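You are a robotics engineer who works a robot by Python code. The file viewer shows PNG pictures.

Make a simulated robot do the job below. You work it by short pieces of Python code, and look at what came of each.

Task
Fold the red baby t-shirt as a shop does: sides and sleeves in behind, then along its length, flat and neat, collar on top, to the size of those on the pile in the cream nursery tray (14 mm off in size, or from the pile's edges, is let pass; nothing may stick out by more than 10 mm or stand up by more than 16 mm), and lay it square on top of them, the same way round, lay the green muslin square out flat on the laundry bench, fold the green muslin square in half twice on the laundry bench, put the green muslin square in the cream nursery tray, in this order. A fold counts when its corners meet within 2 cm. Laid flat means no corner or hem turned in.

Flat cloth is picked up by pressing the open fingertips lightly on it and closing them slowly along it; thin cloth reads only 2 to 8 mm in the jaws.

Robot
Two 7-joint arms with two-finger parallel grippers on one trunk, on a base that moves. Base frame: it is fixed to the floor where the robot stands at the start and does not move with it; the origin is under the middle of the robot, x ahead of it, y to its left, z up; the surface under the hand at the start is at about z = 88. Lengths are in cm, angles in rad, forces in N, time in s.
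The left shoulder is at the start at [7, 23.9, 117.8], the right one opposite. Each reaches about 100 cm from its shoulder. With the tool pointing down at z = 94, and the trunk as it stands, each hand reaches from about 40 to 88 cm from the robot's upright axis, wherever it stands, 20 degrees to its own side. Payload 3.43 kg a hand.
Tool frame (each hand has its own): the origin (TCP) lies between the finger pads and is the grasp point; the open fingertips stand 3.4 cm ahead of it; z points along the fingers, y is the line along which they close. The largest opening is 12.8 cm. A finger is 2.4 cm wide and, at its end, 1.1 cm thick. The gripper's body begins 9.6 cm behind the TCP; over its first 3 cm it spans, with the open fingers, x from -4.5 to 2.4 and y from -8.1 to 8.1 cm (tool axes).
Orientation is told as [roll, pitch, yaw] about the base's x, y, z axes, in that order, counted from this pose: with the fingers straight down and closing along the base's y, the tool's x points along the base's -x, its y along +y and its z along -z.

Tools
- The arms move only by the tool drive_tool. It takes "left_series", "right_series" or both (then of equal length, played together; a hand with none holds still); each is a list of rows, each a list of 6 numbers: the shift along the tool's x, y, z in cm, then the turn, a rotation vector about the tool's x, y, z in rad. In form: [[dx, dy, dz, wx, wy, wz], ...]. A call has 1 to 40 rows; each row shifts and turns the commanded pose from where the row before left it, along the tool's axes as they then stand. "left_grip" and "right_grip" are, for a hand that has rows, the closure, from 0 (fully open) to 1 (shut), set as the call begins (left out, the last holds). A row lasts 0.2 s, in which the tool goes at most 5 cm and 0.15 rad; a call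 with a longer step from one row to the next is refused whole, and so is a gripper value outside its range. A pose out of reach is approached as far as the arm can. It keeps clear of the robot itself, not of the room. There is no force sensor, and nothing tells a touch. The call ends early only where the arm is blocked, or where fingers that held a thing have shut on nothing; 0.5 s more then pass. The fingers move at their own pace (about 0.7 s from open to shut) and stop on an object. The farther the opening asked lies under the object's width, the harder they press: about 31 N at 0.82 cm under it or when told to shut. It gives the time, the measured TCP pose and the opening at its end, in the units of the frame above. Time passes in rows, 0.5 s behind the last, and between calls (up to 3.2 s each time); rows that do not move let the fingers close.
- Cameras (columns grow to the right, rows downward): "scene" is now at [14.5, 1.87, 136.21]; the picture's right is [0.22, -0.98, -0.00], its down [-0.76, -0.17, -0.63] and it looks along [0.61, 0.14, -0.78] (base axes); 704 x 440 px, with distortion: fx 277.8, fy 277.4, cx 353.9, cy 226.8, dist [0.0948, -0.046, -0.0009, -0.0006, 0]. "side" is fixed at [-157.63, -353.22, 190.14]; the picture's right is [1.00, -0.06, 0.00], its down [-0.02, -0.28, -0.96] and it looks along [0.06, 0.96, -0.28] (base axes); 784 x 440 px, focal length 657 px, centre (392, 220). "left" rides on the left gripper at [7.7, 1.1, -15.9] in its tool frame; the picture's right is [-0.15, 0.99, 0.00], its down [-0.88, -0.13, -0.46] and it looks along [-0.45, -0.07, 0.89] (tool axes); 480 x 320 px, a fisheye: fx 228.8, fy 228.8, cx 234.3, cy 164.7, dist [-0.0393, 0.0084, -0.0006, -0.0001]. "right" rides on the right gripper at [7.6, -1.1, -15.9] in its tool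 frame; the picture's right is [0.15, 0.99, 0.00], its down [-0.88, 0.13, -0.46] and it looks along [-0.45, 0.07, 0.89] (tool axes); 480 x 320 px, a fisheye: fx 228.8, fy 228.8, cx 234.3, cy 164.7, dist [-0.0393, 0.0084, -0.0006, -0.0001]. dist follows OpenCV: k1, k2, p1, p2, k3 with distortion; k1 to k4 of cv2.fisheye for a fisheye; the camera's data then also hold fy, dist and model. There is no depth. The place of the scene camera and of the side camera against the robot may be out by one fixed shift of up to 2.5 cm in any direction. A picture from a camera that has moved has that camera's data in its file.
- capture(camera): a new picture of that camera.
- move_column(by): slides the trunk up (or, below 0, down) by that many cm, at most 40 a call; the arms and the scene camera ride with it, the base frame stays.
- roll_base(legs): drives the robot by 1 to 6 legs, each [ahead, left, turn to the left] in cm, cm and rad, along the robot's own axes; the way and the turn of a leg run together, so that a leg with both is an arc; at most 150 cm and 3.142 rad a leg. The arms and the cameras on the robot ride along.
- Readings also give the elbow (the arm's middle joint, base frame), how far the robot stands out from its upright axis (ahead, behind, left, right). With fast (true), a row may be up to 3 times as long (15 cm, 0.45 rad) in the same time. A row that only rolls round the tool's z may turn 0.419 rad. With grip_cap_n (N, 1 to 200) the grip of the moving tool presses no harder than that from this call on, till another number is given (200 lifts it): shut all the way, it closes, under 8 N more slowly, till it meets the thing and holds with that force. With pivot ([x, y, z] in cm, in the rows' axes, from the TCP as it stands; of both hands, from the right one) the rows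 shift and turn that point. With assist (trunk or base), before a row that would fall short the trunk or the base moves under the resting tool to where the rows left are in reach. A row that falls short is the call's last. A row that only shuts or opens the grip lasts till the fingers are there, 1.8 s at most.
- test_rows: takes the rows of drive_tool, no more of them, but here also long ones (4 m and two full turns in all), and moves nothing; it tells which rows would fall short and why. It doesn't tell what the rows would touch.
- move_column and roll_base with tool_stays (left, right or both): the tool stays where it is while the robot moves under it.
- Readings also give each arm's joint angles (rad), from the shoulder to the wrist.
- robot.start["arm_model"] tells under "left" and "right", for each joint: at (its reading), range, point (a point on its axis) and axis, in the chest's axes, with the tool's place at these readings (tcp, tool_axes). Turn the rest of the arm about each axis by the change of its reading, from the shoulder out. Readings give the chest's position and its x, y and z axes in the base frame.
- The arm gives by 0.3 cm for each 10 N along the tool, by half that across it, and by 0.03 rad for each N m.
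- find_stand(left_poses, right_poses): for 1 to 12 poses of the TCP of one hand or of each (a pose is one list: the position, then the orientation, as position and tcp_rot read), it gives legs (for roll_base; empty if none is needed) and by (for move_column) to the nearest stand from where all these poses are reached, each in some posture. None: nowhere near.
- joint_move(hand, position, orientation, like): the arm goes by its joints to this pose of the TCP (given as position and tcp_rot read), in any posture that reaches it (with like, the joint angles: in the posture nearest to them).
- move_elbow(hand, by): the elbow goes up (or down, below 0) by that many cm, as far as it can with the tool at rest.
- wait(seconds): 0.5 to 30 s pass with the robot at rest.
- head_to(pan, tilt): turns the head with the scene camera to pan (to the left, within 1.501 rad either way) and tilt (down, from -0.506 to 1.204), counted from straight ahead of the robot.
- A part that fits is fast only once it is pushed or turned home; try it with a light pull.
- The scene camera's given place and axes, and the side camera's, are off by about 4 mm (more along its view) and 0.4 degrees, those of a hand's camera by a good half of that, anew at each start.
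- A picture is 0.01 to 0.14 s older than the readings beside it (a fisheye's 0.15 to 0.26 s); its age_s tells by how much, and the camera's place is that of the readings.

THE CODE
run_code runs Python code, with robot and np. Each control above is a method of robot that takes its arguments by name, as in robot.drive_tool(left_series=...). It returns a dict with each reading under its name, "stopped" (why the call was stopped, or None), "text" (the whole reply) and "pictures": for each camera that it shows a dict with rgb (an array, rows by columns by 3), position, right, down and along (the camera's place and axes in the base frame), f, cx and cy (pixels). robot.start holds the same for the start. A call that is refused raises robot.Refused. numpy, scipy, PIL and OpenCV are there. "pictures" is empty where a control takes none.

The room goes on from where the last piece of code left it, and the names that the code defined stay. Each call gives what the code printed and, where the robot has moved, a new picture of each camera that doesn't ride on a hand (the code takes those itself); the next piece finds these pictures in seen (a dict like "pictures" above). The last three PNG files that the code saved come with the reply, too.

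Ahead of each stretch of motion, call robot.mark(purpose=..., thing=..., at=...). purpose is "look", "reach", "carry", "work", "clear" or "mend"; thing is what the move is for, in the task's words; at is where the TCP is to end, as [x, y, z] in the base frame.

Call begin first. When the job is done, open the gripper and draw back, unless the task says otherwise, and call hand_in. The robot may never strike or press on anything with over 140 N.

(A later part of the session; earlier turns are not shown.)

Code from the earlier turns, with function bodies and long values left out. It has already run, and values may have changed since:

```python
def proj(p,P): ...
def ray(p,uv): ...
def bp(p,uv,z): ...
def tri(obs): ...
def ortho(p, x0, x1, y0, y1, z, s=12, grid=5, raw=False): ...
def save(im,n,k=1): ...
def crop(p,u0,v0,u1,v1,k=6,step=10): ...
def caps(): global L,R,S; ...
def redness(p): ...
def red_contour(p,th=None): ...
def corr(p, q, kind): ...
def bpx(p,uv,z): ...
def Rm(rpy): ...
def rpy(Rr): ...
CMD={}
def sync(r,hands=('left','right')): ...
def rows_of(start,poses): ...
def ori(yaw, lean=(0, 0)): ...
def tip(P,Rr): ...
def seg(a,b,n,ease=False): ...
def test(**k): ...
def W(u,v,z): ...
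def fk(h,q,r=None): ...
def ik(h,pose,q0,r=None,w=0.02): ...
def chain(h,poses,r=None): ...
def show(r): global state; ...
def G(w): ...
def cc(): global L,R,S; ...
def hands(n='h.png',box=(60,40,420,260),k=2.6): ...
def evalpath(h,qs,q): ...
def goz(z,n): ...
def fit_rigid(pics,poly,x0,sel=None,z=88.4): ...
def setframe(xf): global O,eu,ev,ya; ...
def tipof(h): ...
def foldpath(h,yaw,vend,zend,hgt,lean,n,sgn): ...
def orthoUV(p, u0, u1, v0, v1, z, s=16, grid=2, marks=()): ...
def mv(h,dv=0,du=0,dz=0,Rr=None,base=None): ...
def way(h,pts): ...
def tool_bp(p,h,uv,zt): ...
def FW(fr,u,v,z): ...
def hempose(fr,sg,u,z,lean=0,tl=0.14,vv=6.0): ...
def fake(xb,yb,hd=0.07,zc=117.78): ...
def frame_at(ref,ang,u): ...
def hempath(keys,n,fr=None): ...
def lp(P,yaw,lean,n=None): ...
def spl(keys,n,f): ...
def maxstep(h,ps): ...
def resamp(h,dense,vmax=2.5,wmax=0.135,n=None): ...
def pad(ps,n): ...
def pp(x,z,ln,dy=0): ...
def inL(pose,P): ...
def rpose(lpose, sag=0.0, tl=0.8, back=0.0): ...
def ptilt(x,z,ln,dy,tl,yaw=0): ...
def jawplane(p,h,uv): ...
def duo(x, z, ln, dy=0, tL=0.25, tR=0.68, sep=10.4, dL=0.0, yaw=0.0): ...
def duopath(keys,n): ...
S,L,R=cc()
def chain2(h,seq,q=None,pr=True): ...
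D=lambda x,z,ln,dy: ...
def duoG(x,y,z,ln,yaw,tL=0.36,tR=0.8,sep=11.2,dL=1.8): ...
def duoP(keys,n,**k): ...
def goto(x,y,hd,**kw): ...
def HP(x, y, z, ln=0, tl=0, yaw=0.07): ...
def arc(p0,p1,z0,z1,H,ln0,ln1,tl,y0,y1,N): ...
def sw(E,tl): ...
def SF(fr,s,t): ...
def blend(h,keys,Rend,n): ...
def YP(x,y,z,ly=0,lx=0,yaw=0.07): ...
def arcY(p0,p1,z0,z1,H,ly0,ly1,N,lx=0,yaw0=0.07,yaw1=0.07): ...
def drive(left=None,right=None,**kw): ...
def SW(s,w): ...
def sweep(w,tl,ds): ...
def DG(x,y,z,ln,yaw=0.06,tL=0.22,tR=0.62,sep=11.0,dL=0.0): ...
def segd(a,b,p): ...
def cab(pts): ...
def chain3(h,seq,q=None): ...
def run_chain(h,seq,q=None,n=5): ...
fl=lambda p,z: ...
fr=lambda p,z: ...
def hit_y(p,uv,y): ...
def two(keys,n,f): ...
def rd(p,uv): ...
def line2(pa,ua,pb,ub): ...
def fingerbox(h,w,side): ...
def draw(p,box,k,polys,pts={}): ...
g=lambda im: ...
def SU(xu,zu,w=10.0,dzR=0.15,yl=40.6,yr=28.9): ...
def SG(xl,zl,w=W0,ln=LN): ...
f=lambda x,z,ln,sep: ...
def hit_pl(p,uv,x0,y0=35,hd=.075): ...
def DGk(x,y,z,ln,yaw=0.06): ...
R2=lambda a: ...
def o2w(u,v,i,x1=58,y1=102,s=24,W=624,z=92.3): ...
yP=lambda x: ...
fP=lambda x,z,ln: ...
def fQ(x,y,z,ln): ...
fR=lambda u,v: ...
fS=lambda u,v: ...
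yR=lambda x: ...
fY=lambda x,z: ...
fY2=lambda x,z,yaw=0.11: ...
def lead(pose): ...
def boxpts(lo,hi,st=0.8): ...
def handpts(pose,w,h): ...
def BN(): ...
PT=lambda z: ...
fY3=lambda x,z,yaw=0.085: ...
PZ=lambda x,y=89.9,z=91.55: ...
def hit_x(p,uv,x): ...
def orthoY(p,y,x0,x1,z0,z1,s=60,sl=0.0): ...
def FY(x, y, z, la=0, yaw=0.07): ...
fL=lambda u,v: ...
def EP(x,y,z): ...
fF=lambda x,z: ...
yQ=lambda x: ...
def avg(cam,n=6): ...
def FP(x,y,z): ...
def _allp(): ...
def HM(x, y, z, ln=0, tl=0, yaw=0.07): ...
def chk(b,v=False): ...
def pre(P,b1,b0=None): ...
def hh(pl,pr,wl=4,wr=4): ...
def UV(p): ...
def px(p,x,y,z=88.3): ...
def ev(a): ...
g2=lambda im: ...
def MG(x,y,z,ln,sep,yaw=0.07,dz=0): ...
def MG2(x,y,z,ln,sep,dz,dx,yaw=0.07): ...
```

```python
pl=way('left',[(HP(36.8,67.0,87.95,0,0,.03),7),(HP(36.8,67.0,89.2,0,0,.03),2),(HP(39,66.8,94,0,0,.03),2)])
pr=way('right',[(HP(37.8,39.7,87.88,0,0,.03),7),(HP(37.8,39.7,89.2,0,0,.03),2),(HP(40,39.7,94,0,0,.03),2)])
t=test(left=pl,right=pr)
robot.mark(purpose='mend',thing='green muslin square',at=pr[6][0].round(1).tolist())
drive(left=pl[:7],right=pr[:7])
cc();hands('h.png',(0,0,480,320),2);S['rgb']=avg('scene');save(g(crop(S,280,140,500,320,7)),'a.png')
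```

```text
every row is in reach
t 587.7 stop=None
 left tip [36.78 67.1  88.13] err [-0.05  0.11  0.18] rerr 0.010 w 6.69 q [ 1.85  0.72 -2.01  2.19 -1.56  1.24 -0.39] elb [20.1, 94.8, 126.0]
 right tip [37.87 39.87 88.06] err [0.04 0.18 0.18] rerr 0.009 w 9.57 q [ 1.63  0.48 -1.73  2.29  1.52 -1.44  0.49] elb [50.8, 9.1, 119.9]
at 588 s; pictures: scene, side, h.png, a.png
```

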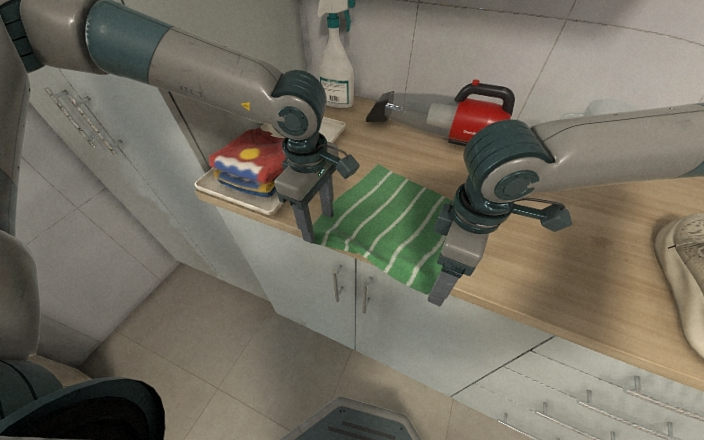

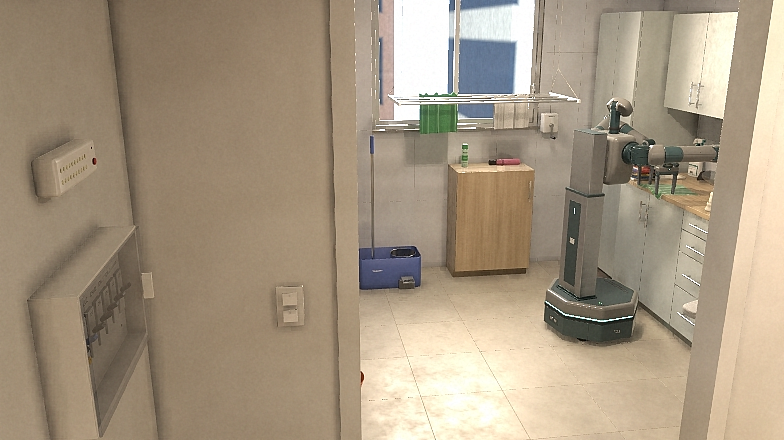

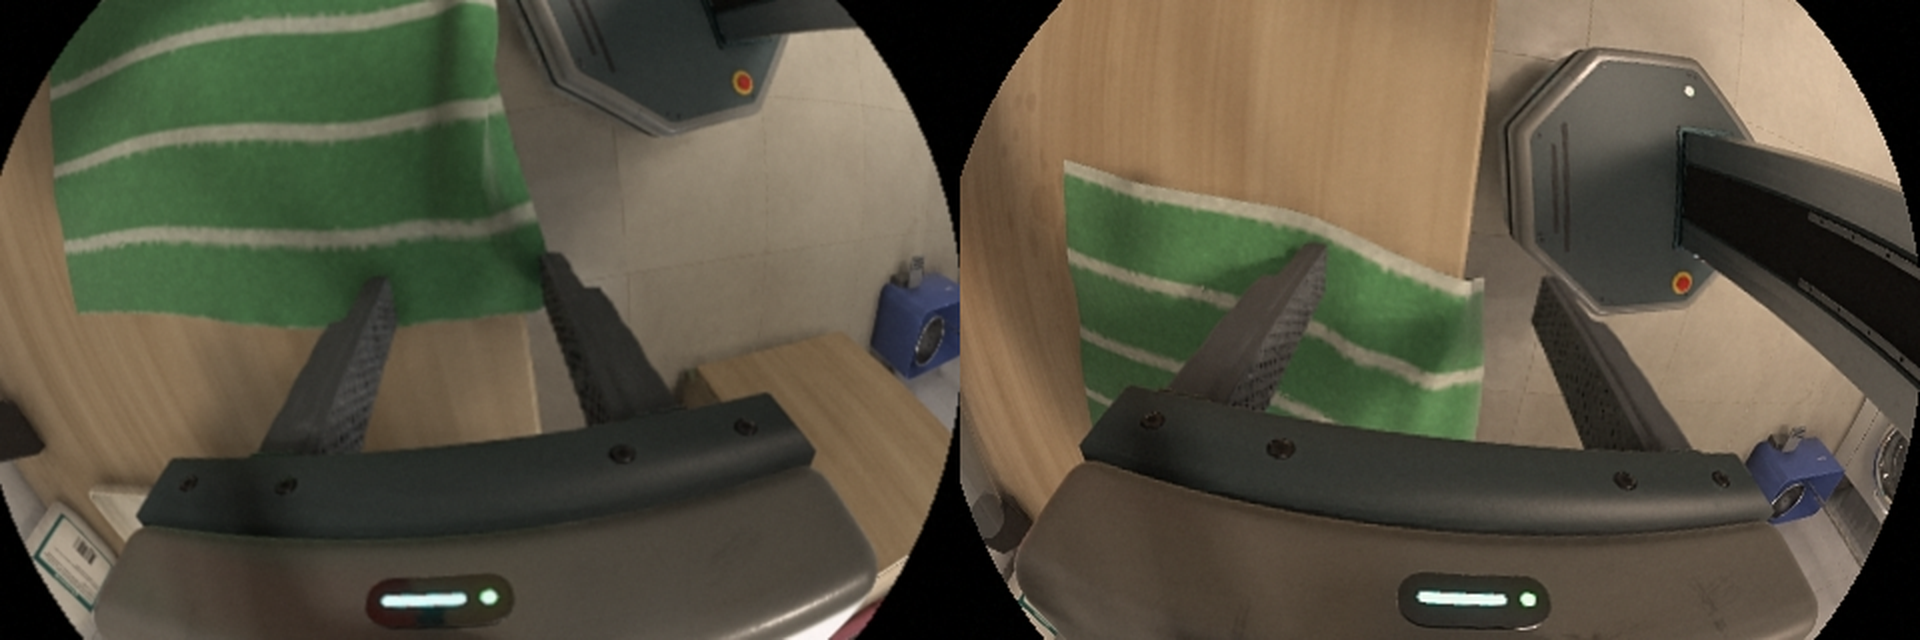

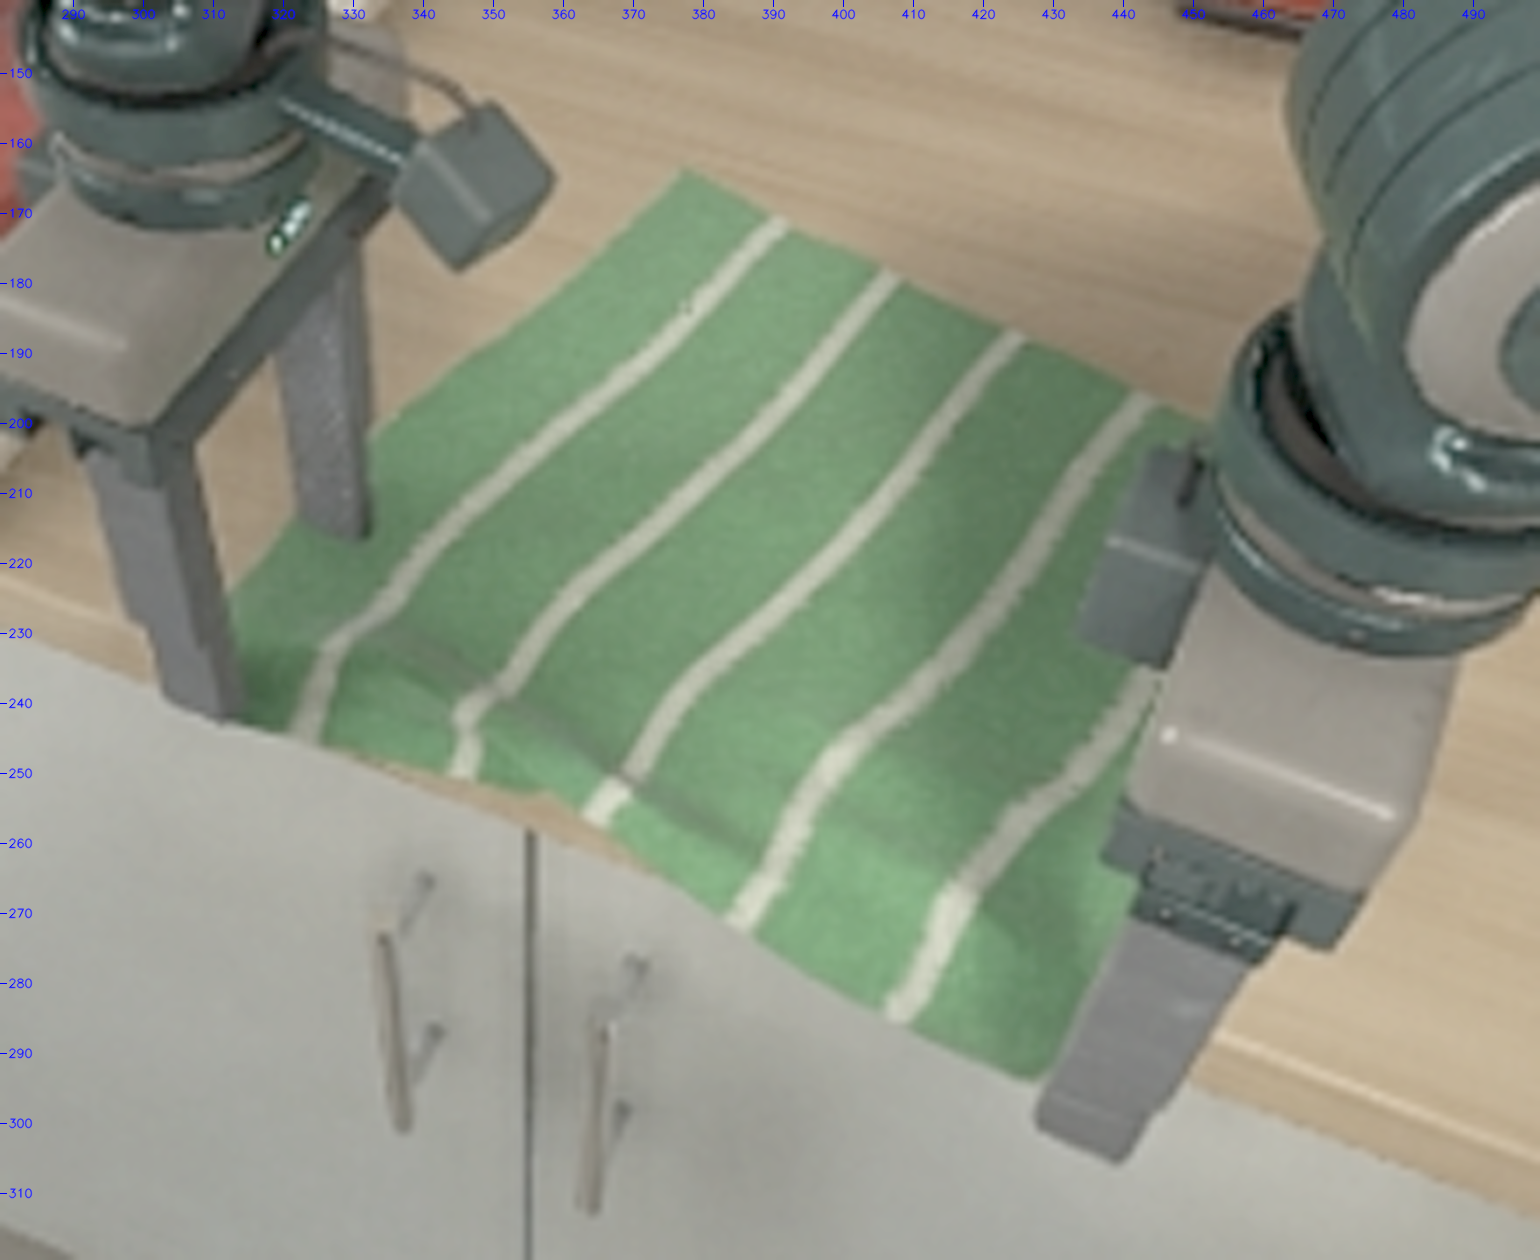

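```python
L['rgb']=avg('left');R['rgb']=avg('right')
save(np.hstack([g(crop(R,200,105,300,225,9,10)),g(crop(L,200,0,300,120,9,10))]),'h.png');save(g(crop(S,305,220,445,310,12,10)),'a.png')
print('stripe2 end',tri([(S,(408,285.5)),(R,(261,187))]))
print('stripe4 end',tri([(S,(364.5,257)),(L,(248,0))]))
print('stripe5 end',tri([(S,(345.5,250.5)),(L,(250,51.5))]))
print('stripe6 end',tri([(S,(323,245)),(L,(266,106))]))
print('FR',bp(R,(52.5,80.5),88.1),'FL',bp(L,(38,157),88.15),bp(S,(377.5,163.8),88.15))
sd=robot.capture(camera='side')['pictures']['side'];save(g(crop(sd,635,165,700,215,16,10)),'b.png')
```

```text
stripe2 end (array([34.09, 44.91, 86.28]), [array([-0.7, -1.4]), array([ 1.8, -2. ])])
stripe4 end (array([34.13, 54.38, 88.64]), [array([-0.4,  0.1]), array([-0.7, -0.6])])
stripe5 end (array([34.39, 58.87, 87.37]), [array([-0.4,  0. ]), array([-0.5, -0.6])])
stripe6 end (array([33.44, 63.88, 87.17]), [array([-0.7, -0.2]), array([-0.7, -1.6])])
FR [[58.95 35.59 88.1 ]] FL [[62.47 65.17 88.15]] [[61.74 64.7  88.15]]
at 588 s; pictures: h.png, a.png, b.png
```

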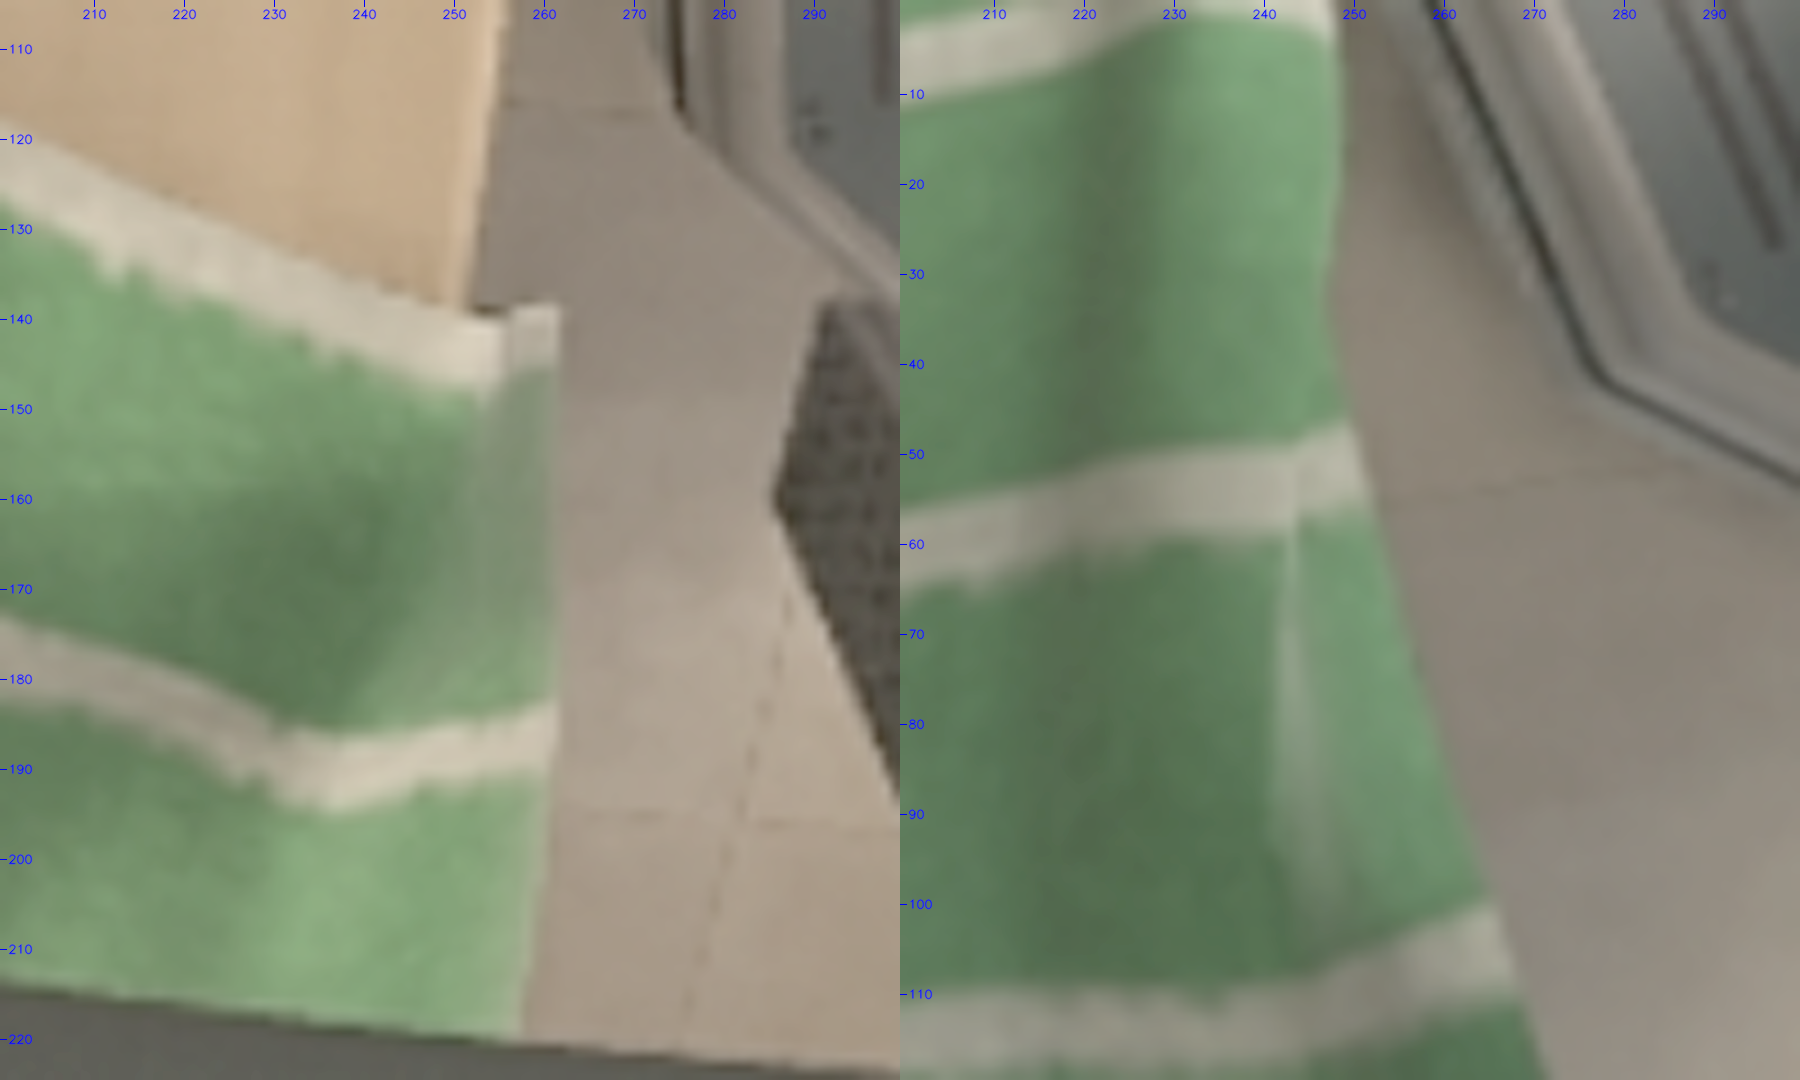

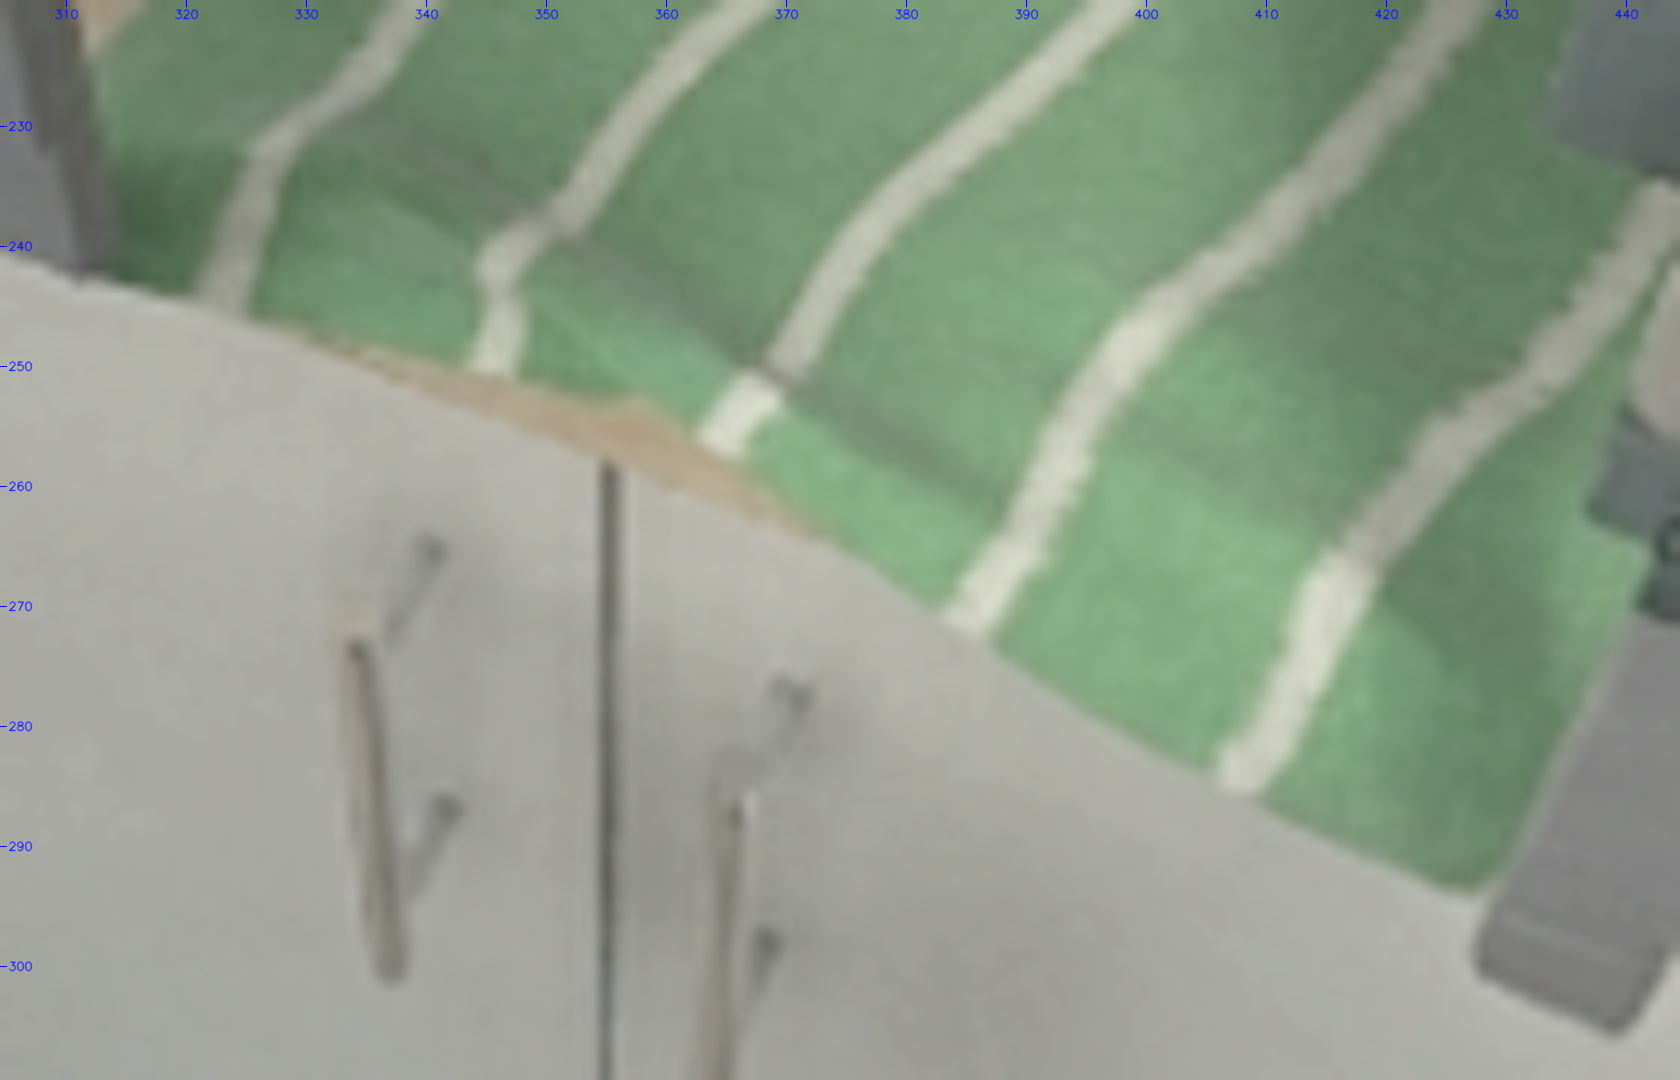

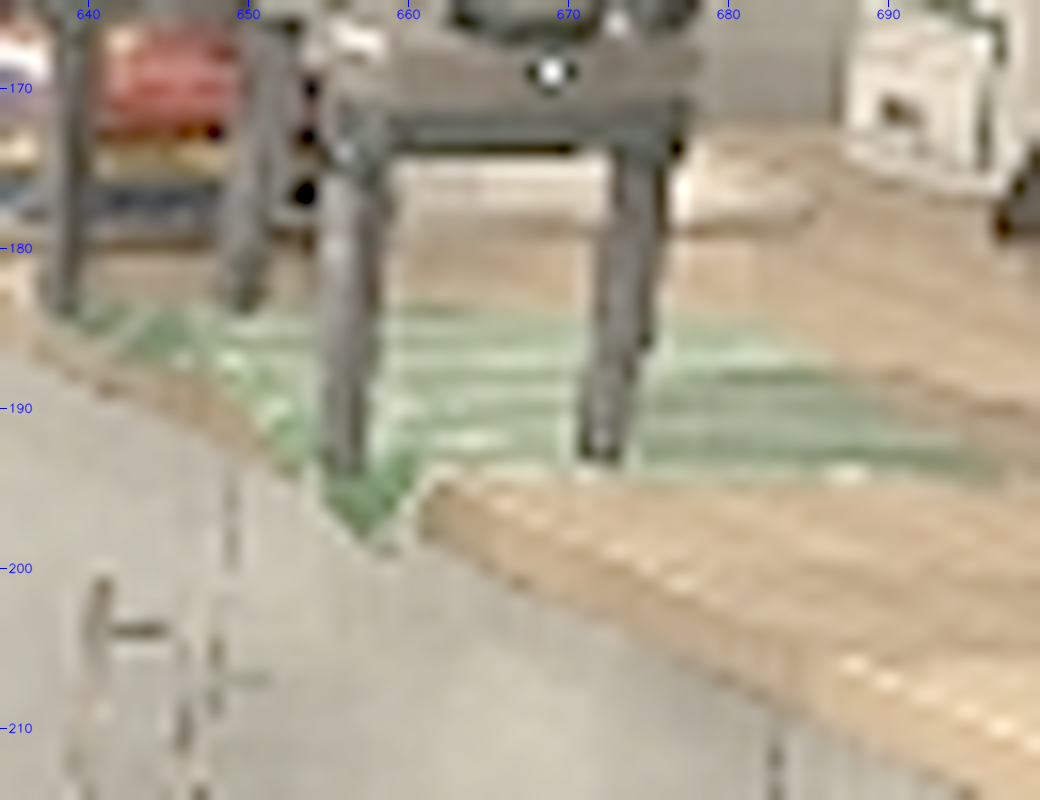

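```python
pl=way('left',[(HP(33.2,67.0,87.95,0,0,.03),5)])
pr=way('right',[(HP(35.4,39.5,87.88,0,0,.03),5)])
t=test(left=pl,right=pr)
robot.mark(purpose='mend',thing='green muslin square',at=pr[-1][0].round(1).tolist())
drive(left=pl,right=pr)
cc();hands('h.png',(0,0,480,320),2);S['rgb']=avg('scene');save(g(crop(S,280,160,500,340,7)),'a.png')
sd=robot.capture(camera='side')['pictures']['side'];sd['rgb']=avg('side');save(g(crop(sd,625,170,690,215,16,10)),'b.png')
```

```text
every row is in reach
t 589.3 stop=None
 left tip [33.23 67.1  88.12] err [0.   0.1  0.17] rerr 0.009 w 6.69 q [ 1.87  0.76 -2.03  2.3  -1.59  1.24 -0.32] elb [18.7, 95.7, 126.3]
 right tip [35.45 39.7  88.06] err [0.02 0.21 0.18] rerr 0.009 w 9.57 q [ 1.64  0.45 -1.74  2.35  1.51 -1.44  0.57] elb [50.9, 10.29, 120.2]
at 590 s; pictures: scene, side, h.png, a.png, b.png
```

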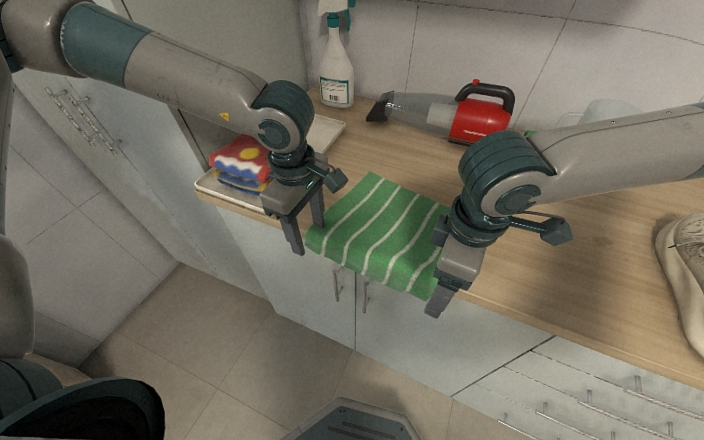

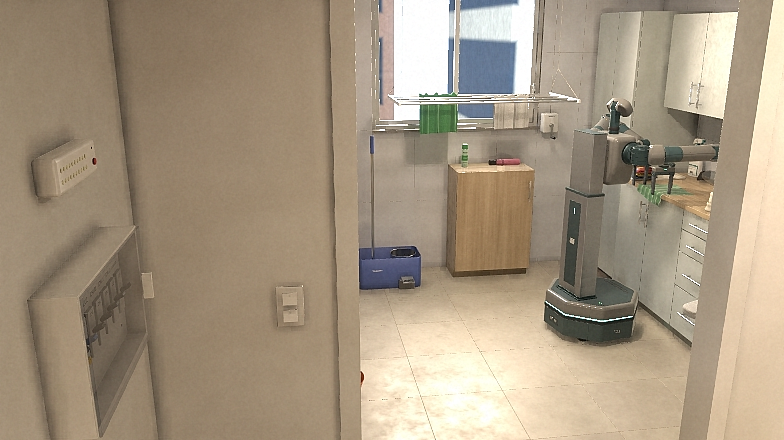

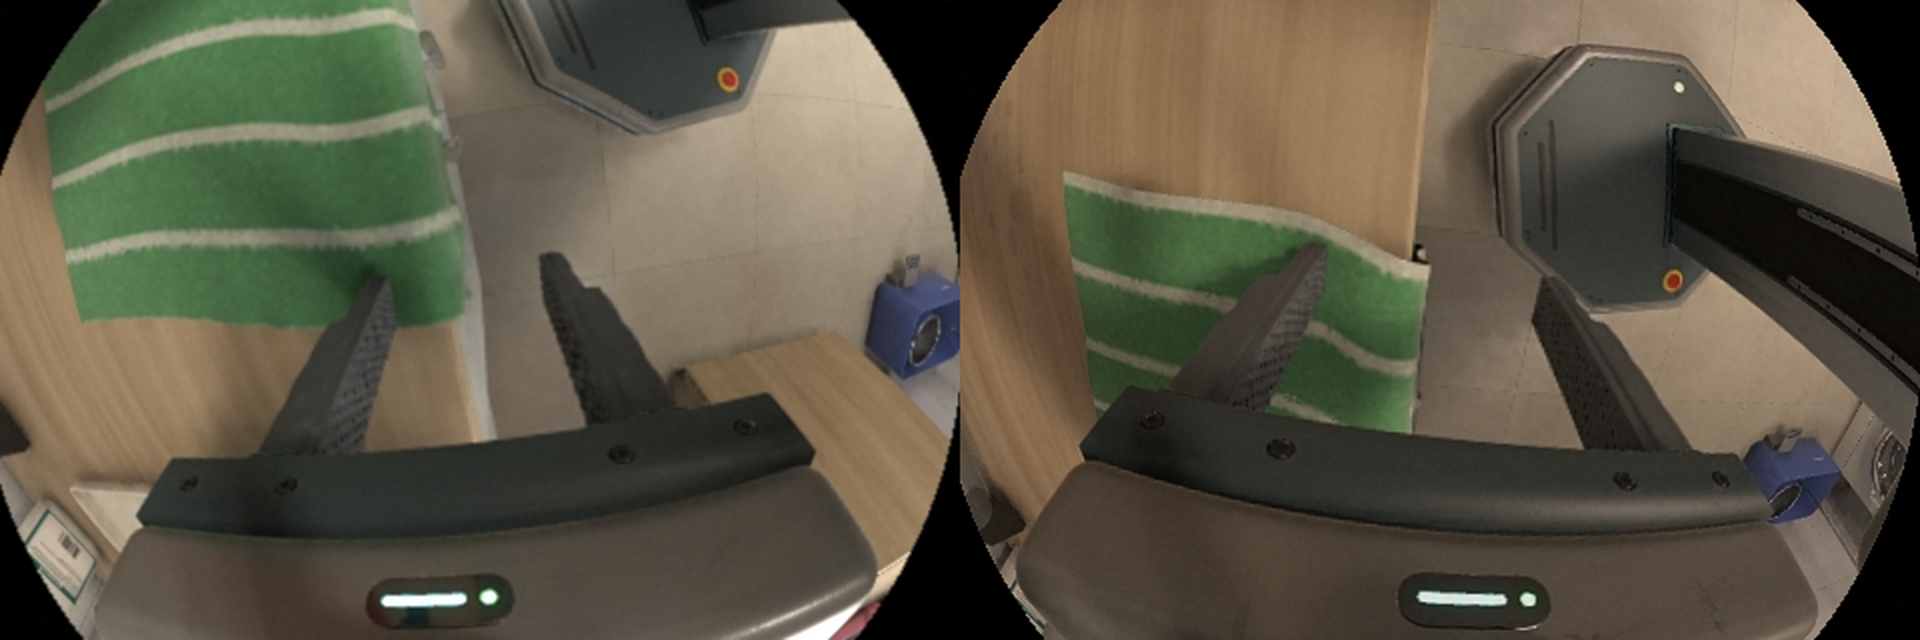

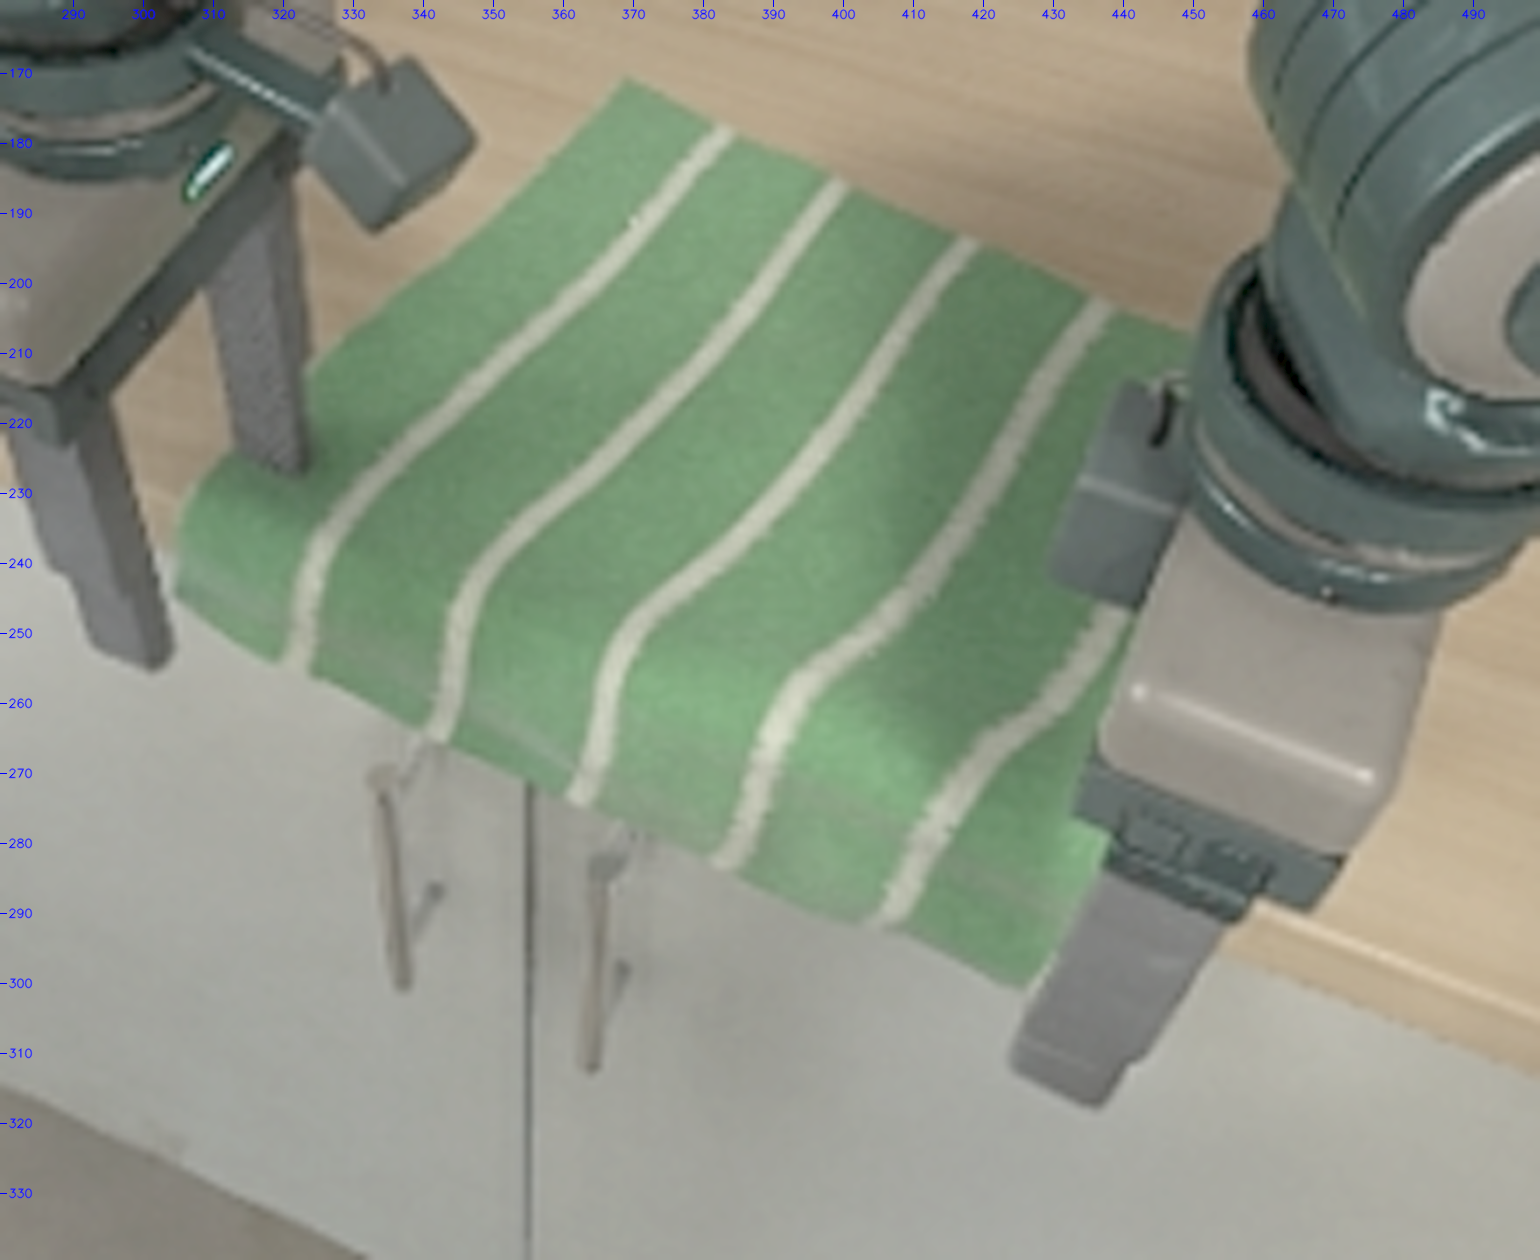

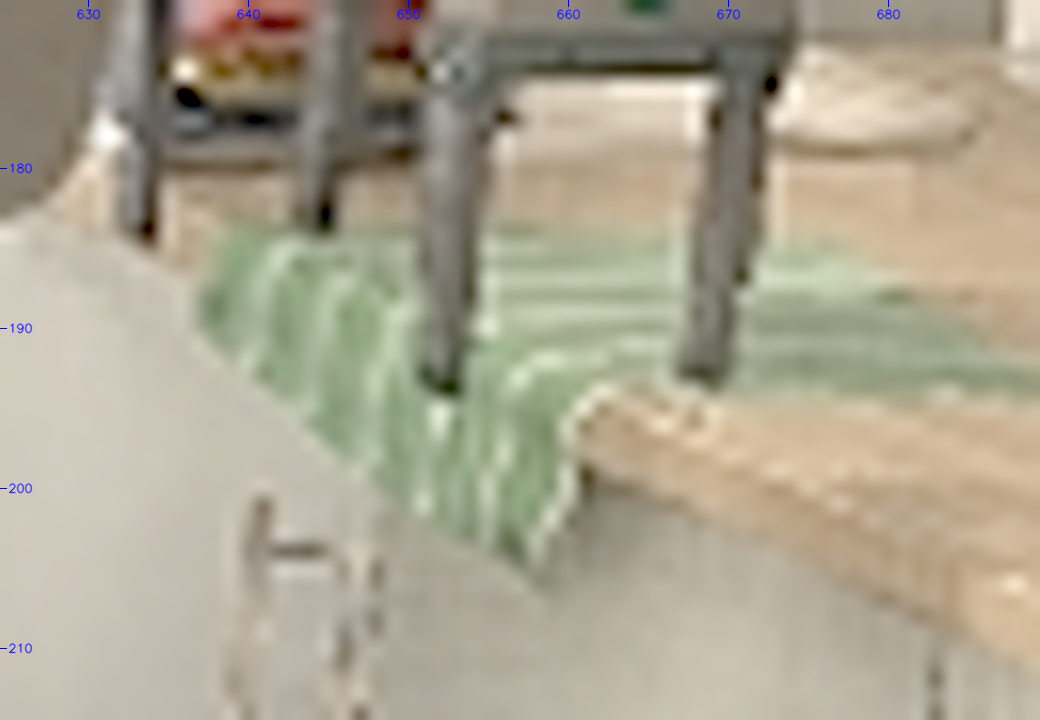

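```python
FLs=bp(S,(369.3,170.5),88.12)[0];FLl=bp(L,(41,161),88.12)[0];FRr=bp(R,(52.5,86.5),88.1)[0];print(FLs,FLl,FRr)
FLc=(FLs+FLl)/2
gL=FLc[:2]+[-1.6,-1.7]
pl=way('left',[(HP(33.2,67.0,89.5,0,0,.03),1)])
sv=CMD['left'];CMD['left']=pl[-1]
pl+=blend('left',[[38,66.5,93,.25],[47,65.3,94.5,.6],[gL[0]-1.5,gL[1],93,.9],[*gL,91,1]],HP(0,0,0,0,0,-.05)[1],10);CMD['left']=sv
t=test(left=pl)
robot.mark(purpose='reach',thing='green muslin square',at=pl[-1][0].round(1).tolist())
drive(left=pl,lw=1.9,grip_cap_n=200)
cc();save(g(ortho(L,50,64,56,70,88.12,s=60,grid=1)),'a.png')
```

```text
[58.22 65.35 88.12] [58.55 65.78 88.12] [56.54 36.13 88.1 ]
every row is in reach
t 593.1 stop=None
 left tip [56.74 63.99 91.03] err [-0.03  0.12  0.03] rerr 0.007 w 1.89 q [ 1.78  0.38 -1.91  1.48 -1.35  1.34 -0.85] elb [30.4, 84.2, 125.6]
 right tip [35.42 39.69 88.07] err [0.   0.2  0.19] rerr 0.007 w 9.55 q [ 1.64  0.45 -1.74  2.35  1.51 -1.44  0.57] elb [51.0, 10.3, 120.3]
at 593 s; pictures: scene, side, a.png
```

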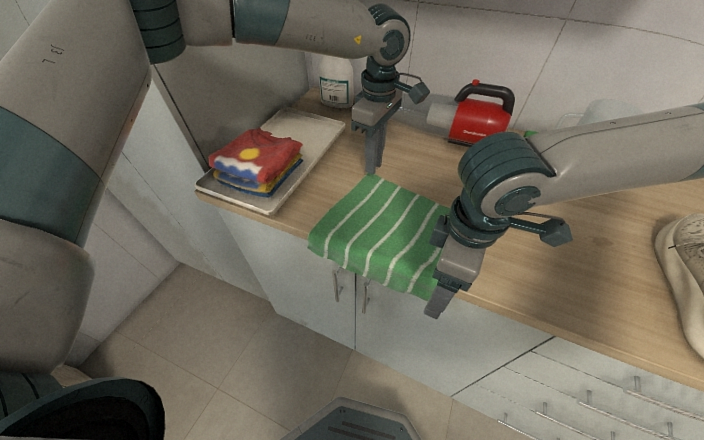

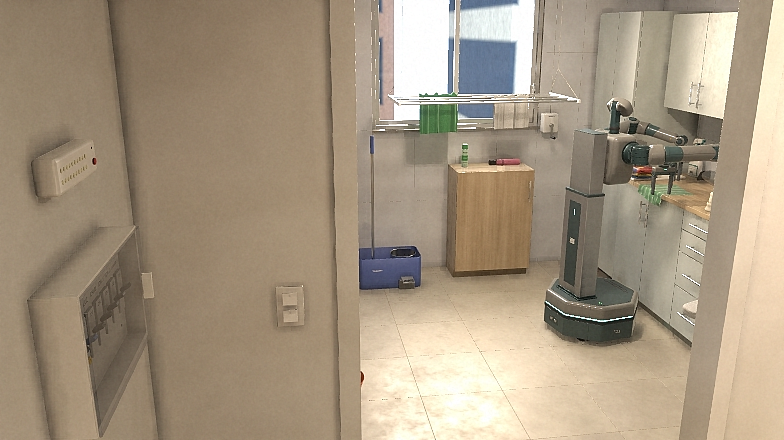

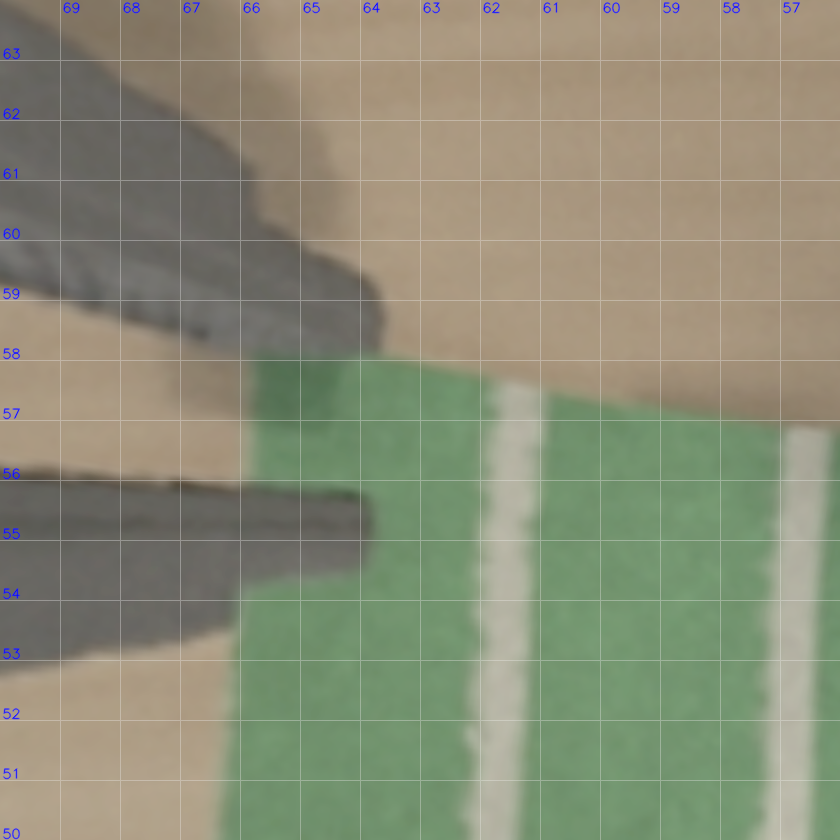

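```python
robot.mark(purpose='reach',thing='green muslin square',at=HP(54.9,38.0,88,0,0,-.03)[0].round(1).tolist())
pl=way('left',[(HP(56.5,64.1,88.9,0,0,-.08),2),(HP(56.5,64.1,87.95,0,0,-.08),2)])
drive(left=pl,quiet=True)
pr=way('right',[(HP(35.4,39.5,89.5,0,0,.03),1)])
sv=CMD['right'];CMD['right']=pr[-1]
pr+=blend('right',[[39,39.2,93,.25],[46,38.6,94.3,.6],[53.3,38.0,92.8,.9],[54.8,37.9,89.6,1]],HP(0,0,0,0,0,-.03)[1],10);CMD['right']=sv
pr+=seg(pr[-1],HP(54.8,37.9,87.88,0,0,-.03),2)
t=test(right=pr)
drive(right=pr,rw=1.9,grip_cap_n=200)
cc();hands('h.png',(140,60,330,200),5)
```

```text
every row is in reach
t 597.1 stop=None
 left tip [56.43 64.16 88.18] err [-0.06  0.05  0.23] rerr 0.005 w 1.88 q [ 1.75  0.38 -1.94  1.49 -1.37  1.29 -0.88] elb [30.5, 84.4, 124.2]
 right tip [54.73 38.02 88.12] err [-0.06  0.11  0.24] rerr 0.005 w 1.89 q [ 1.62  0.59 -1.71  1.85  1.58 -1.45  0.  ] elb [50.0, 4.6, 119.4]
at 597 s; pictures: scene, side, h.png
```

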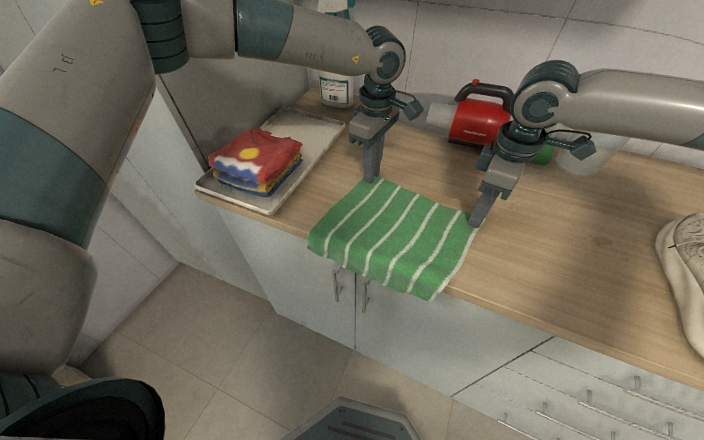

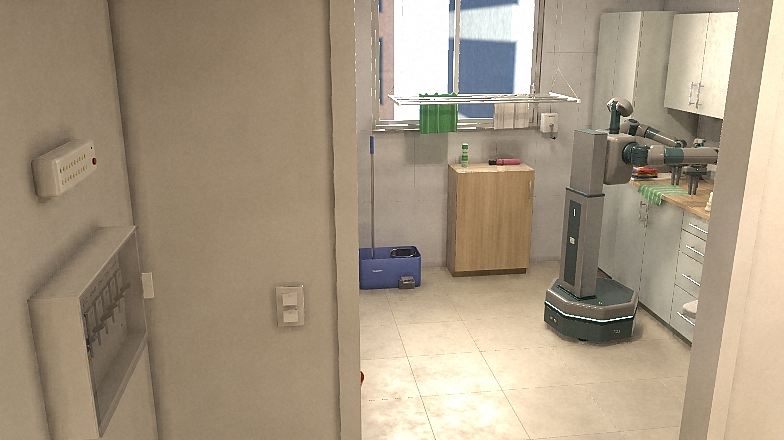

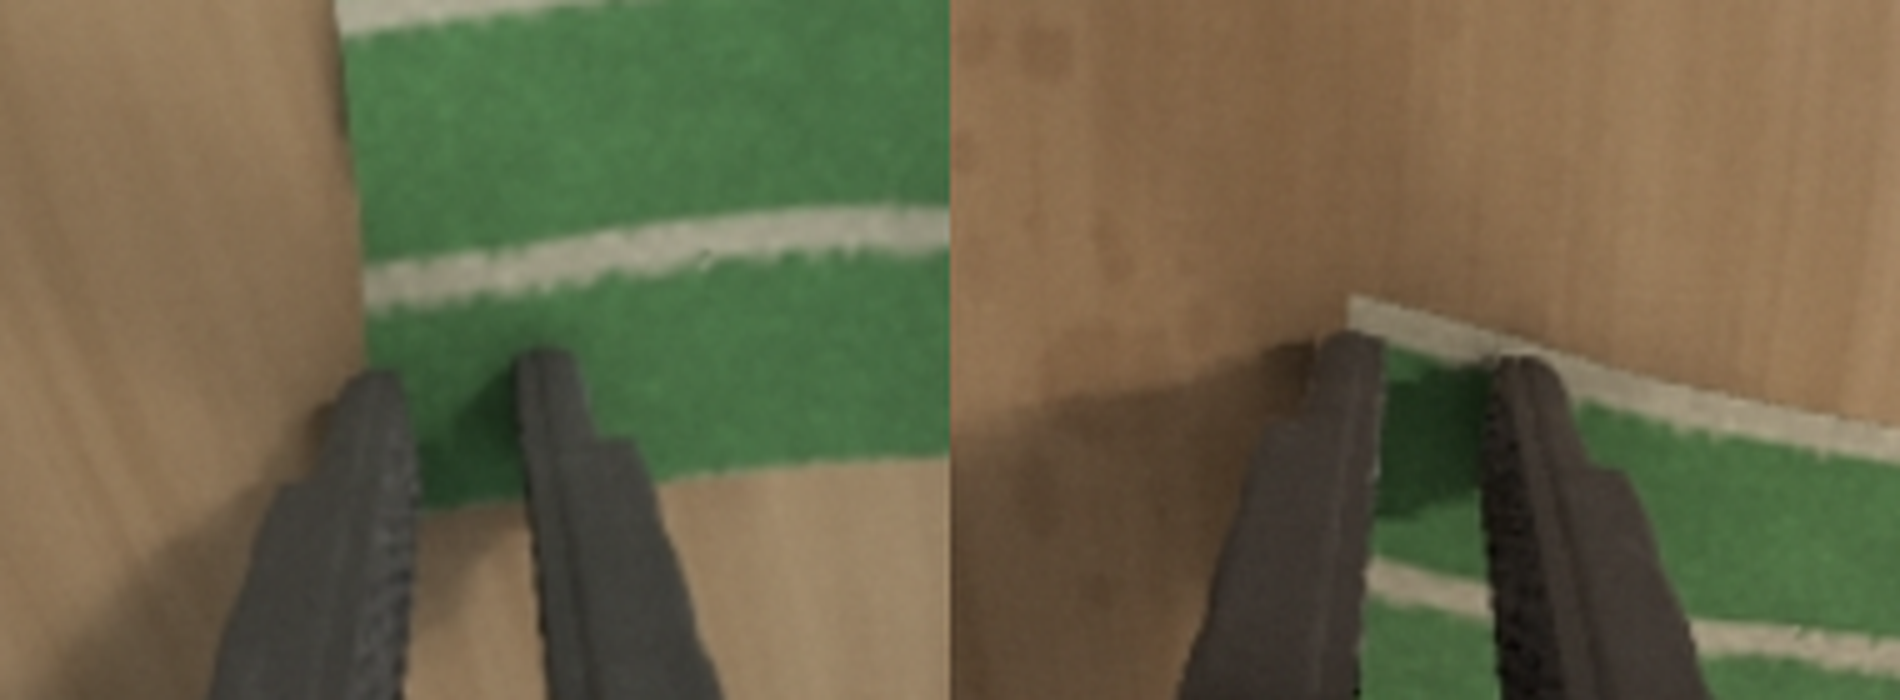

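```python
pl=seg(CMD['left'],HP(66.7,66.7,87.98,0,0,.05),14,True);pr=seg(CMD['right'],HP(68.1,40.2,87.92,0,0,.05),14,True)
t=test(left=pl,right=pr)
robot.mark(purpose='work',thing='green muslin square',at=pl[-1][0].round(1).tolist())
drive(left=pl,right=pr)
cc();hands('h.png',(0,0,480,320),2);S['rgb']=avg('scene');save(g(crop(S,295,120,515,300,7)),'a.png');save(g(ortho(S,32,74,32,74,88.15,s=22,grid=2)),'o.png')
```

```text
every row is in reach
t 600.3 stop=None
 left tip [66.61 66.72 88.17] err [-0.08  0.01  0.19] rerr 0.004 w 1.88 q [ 1.67  0.2  -1.9   0.94 -1.31  1.38 -1.1 ] elb [34.6, 77.5, 120.9]
 right tip [68.01 40.26 88.14] err [-0.08  0.06  0.22] rerr 0.004 w 1.89 q [ 1.61  0.44 -1.71  1.32  1.64 -1.46 -0.47] elb [51.0, 10.9, 118.8]
at 600 s; pictures: scene, side, h.png, a.png, o.png
```

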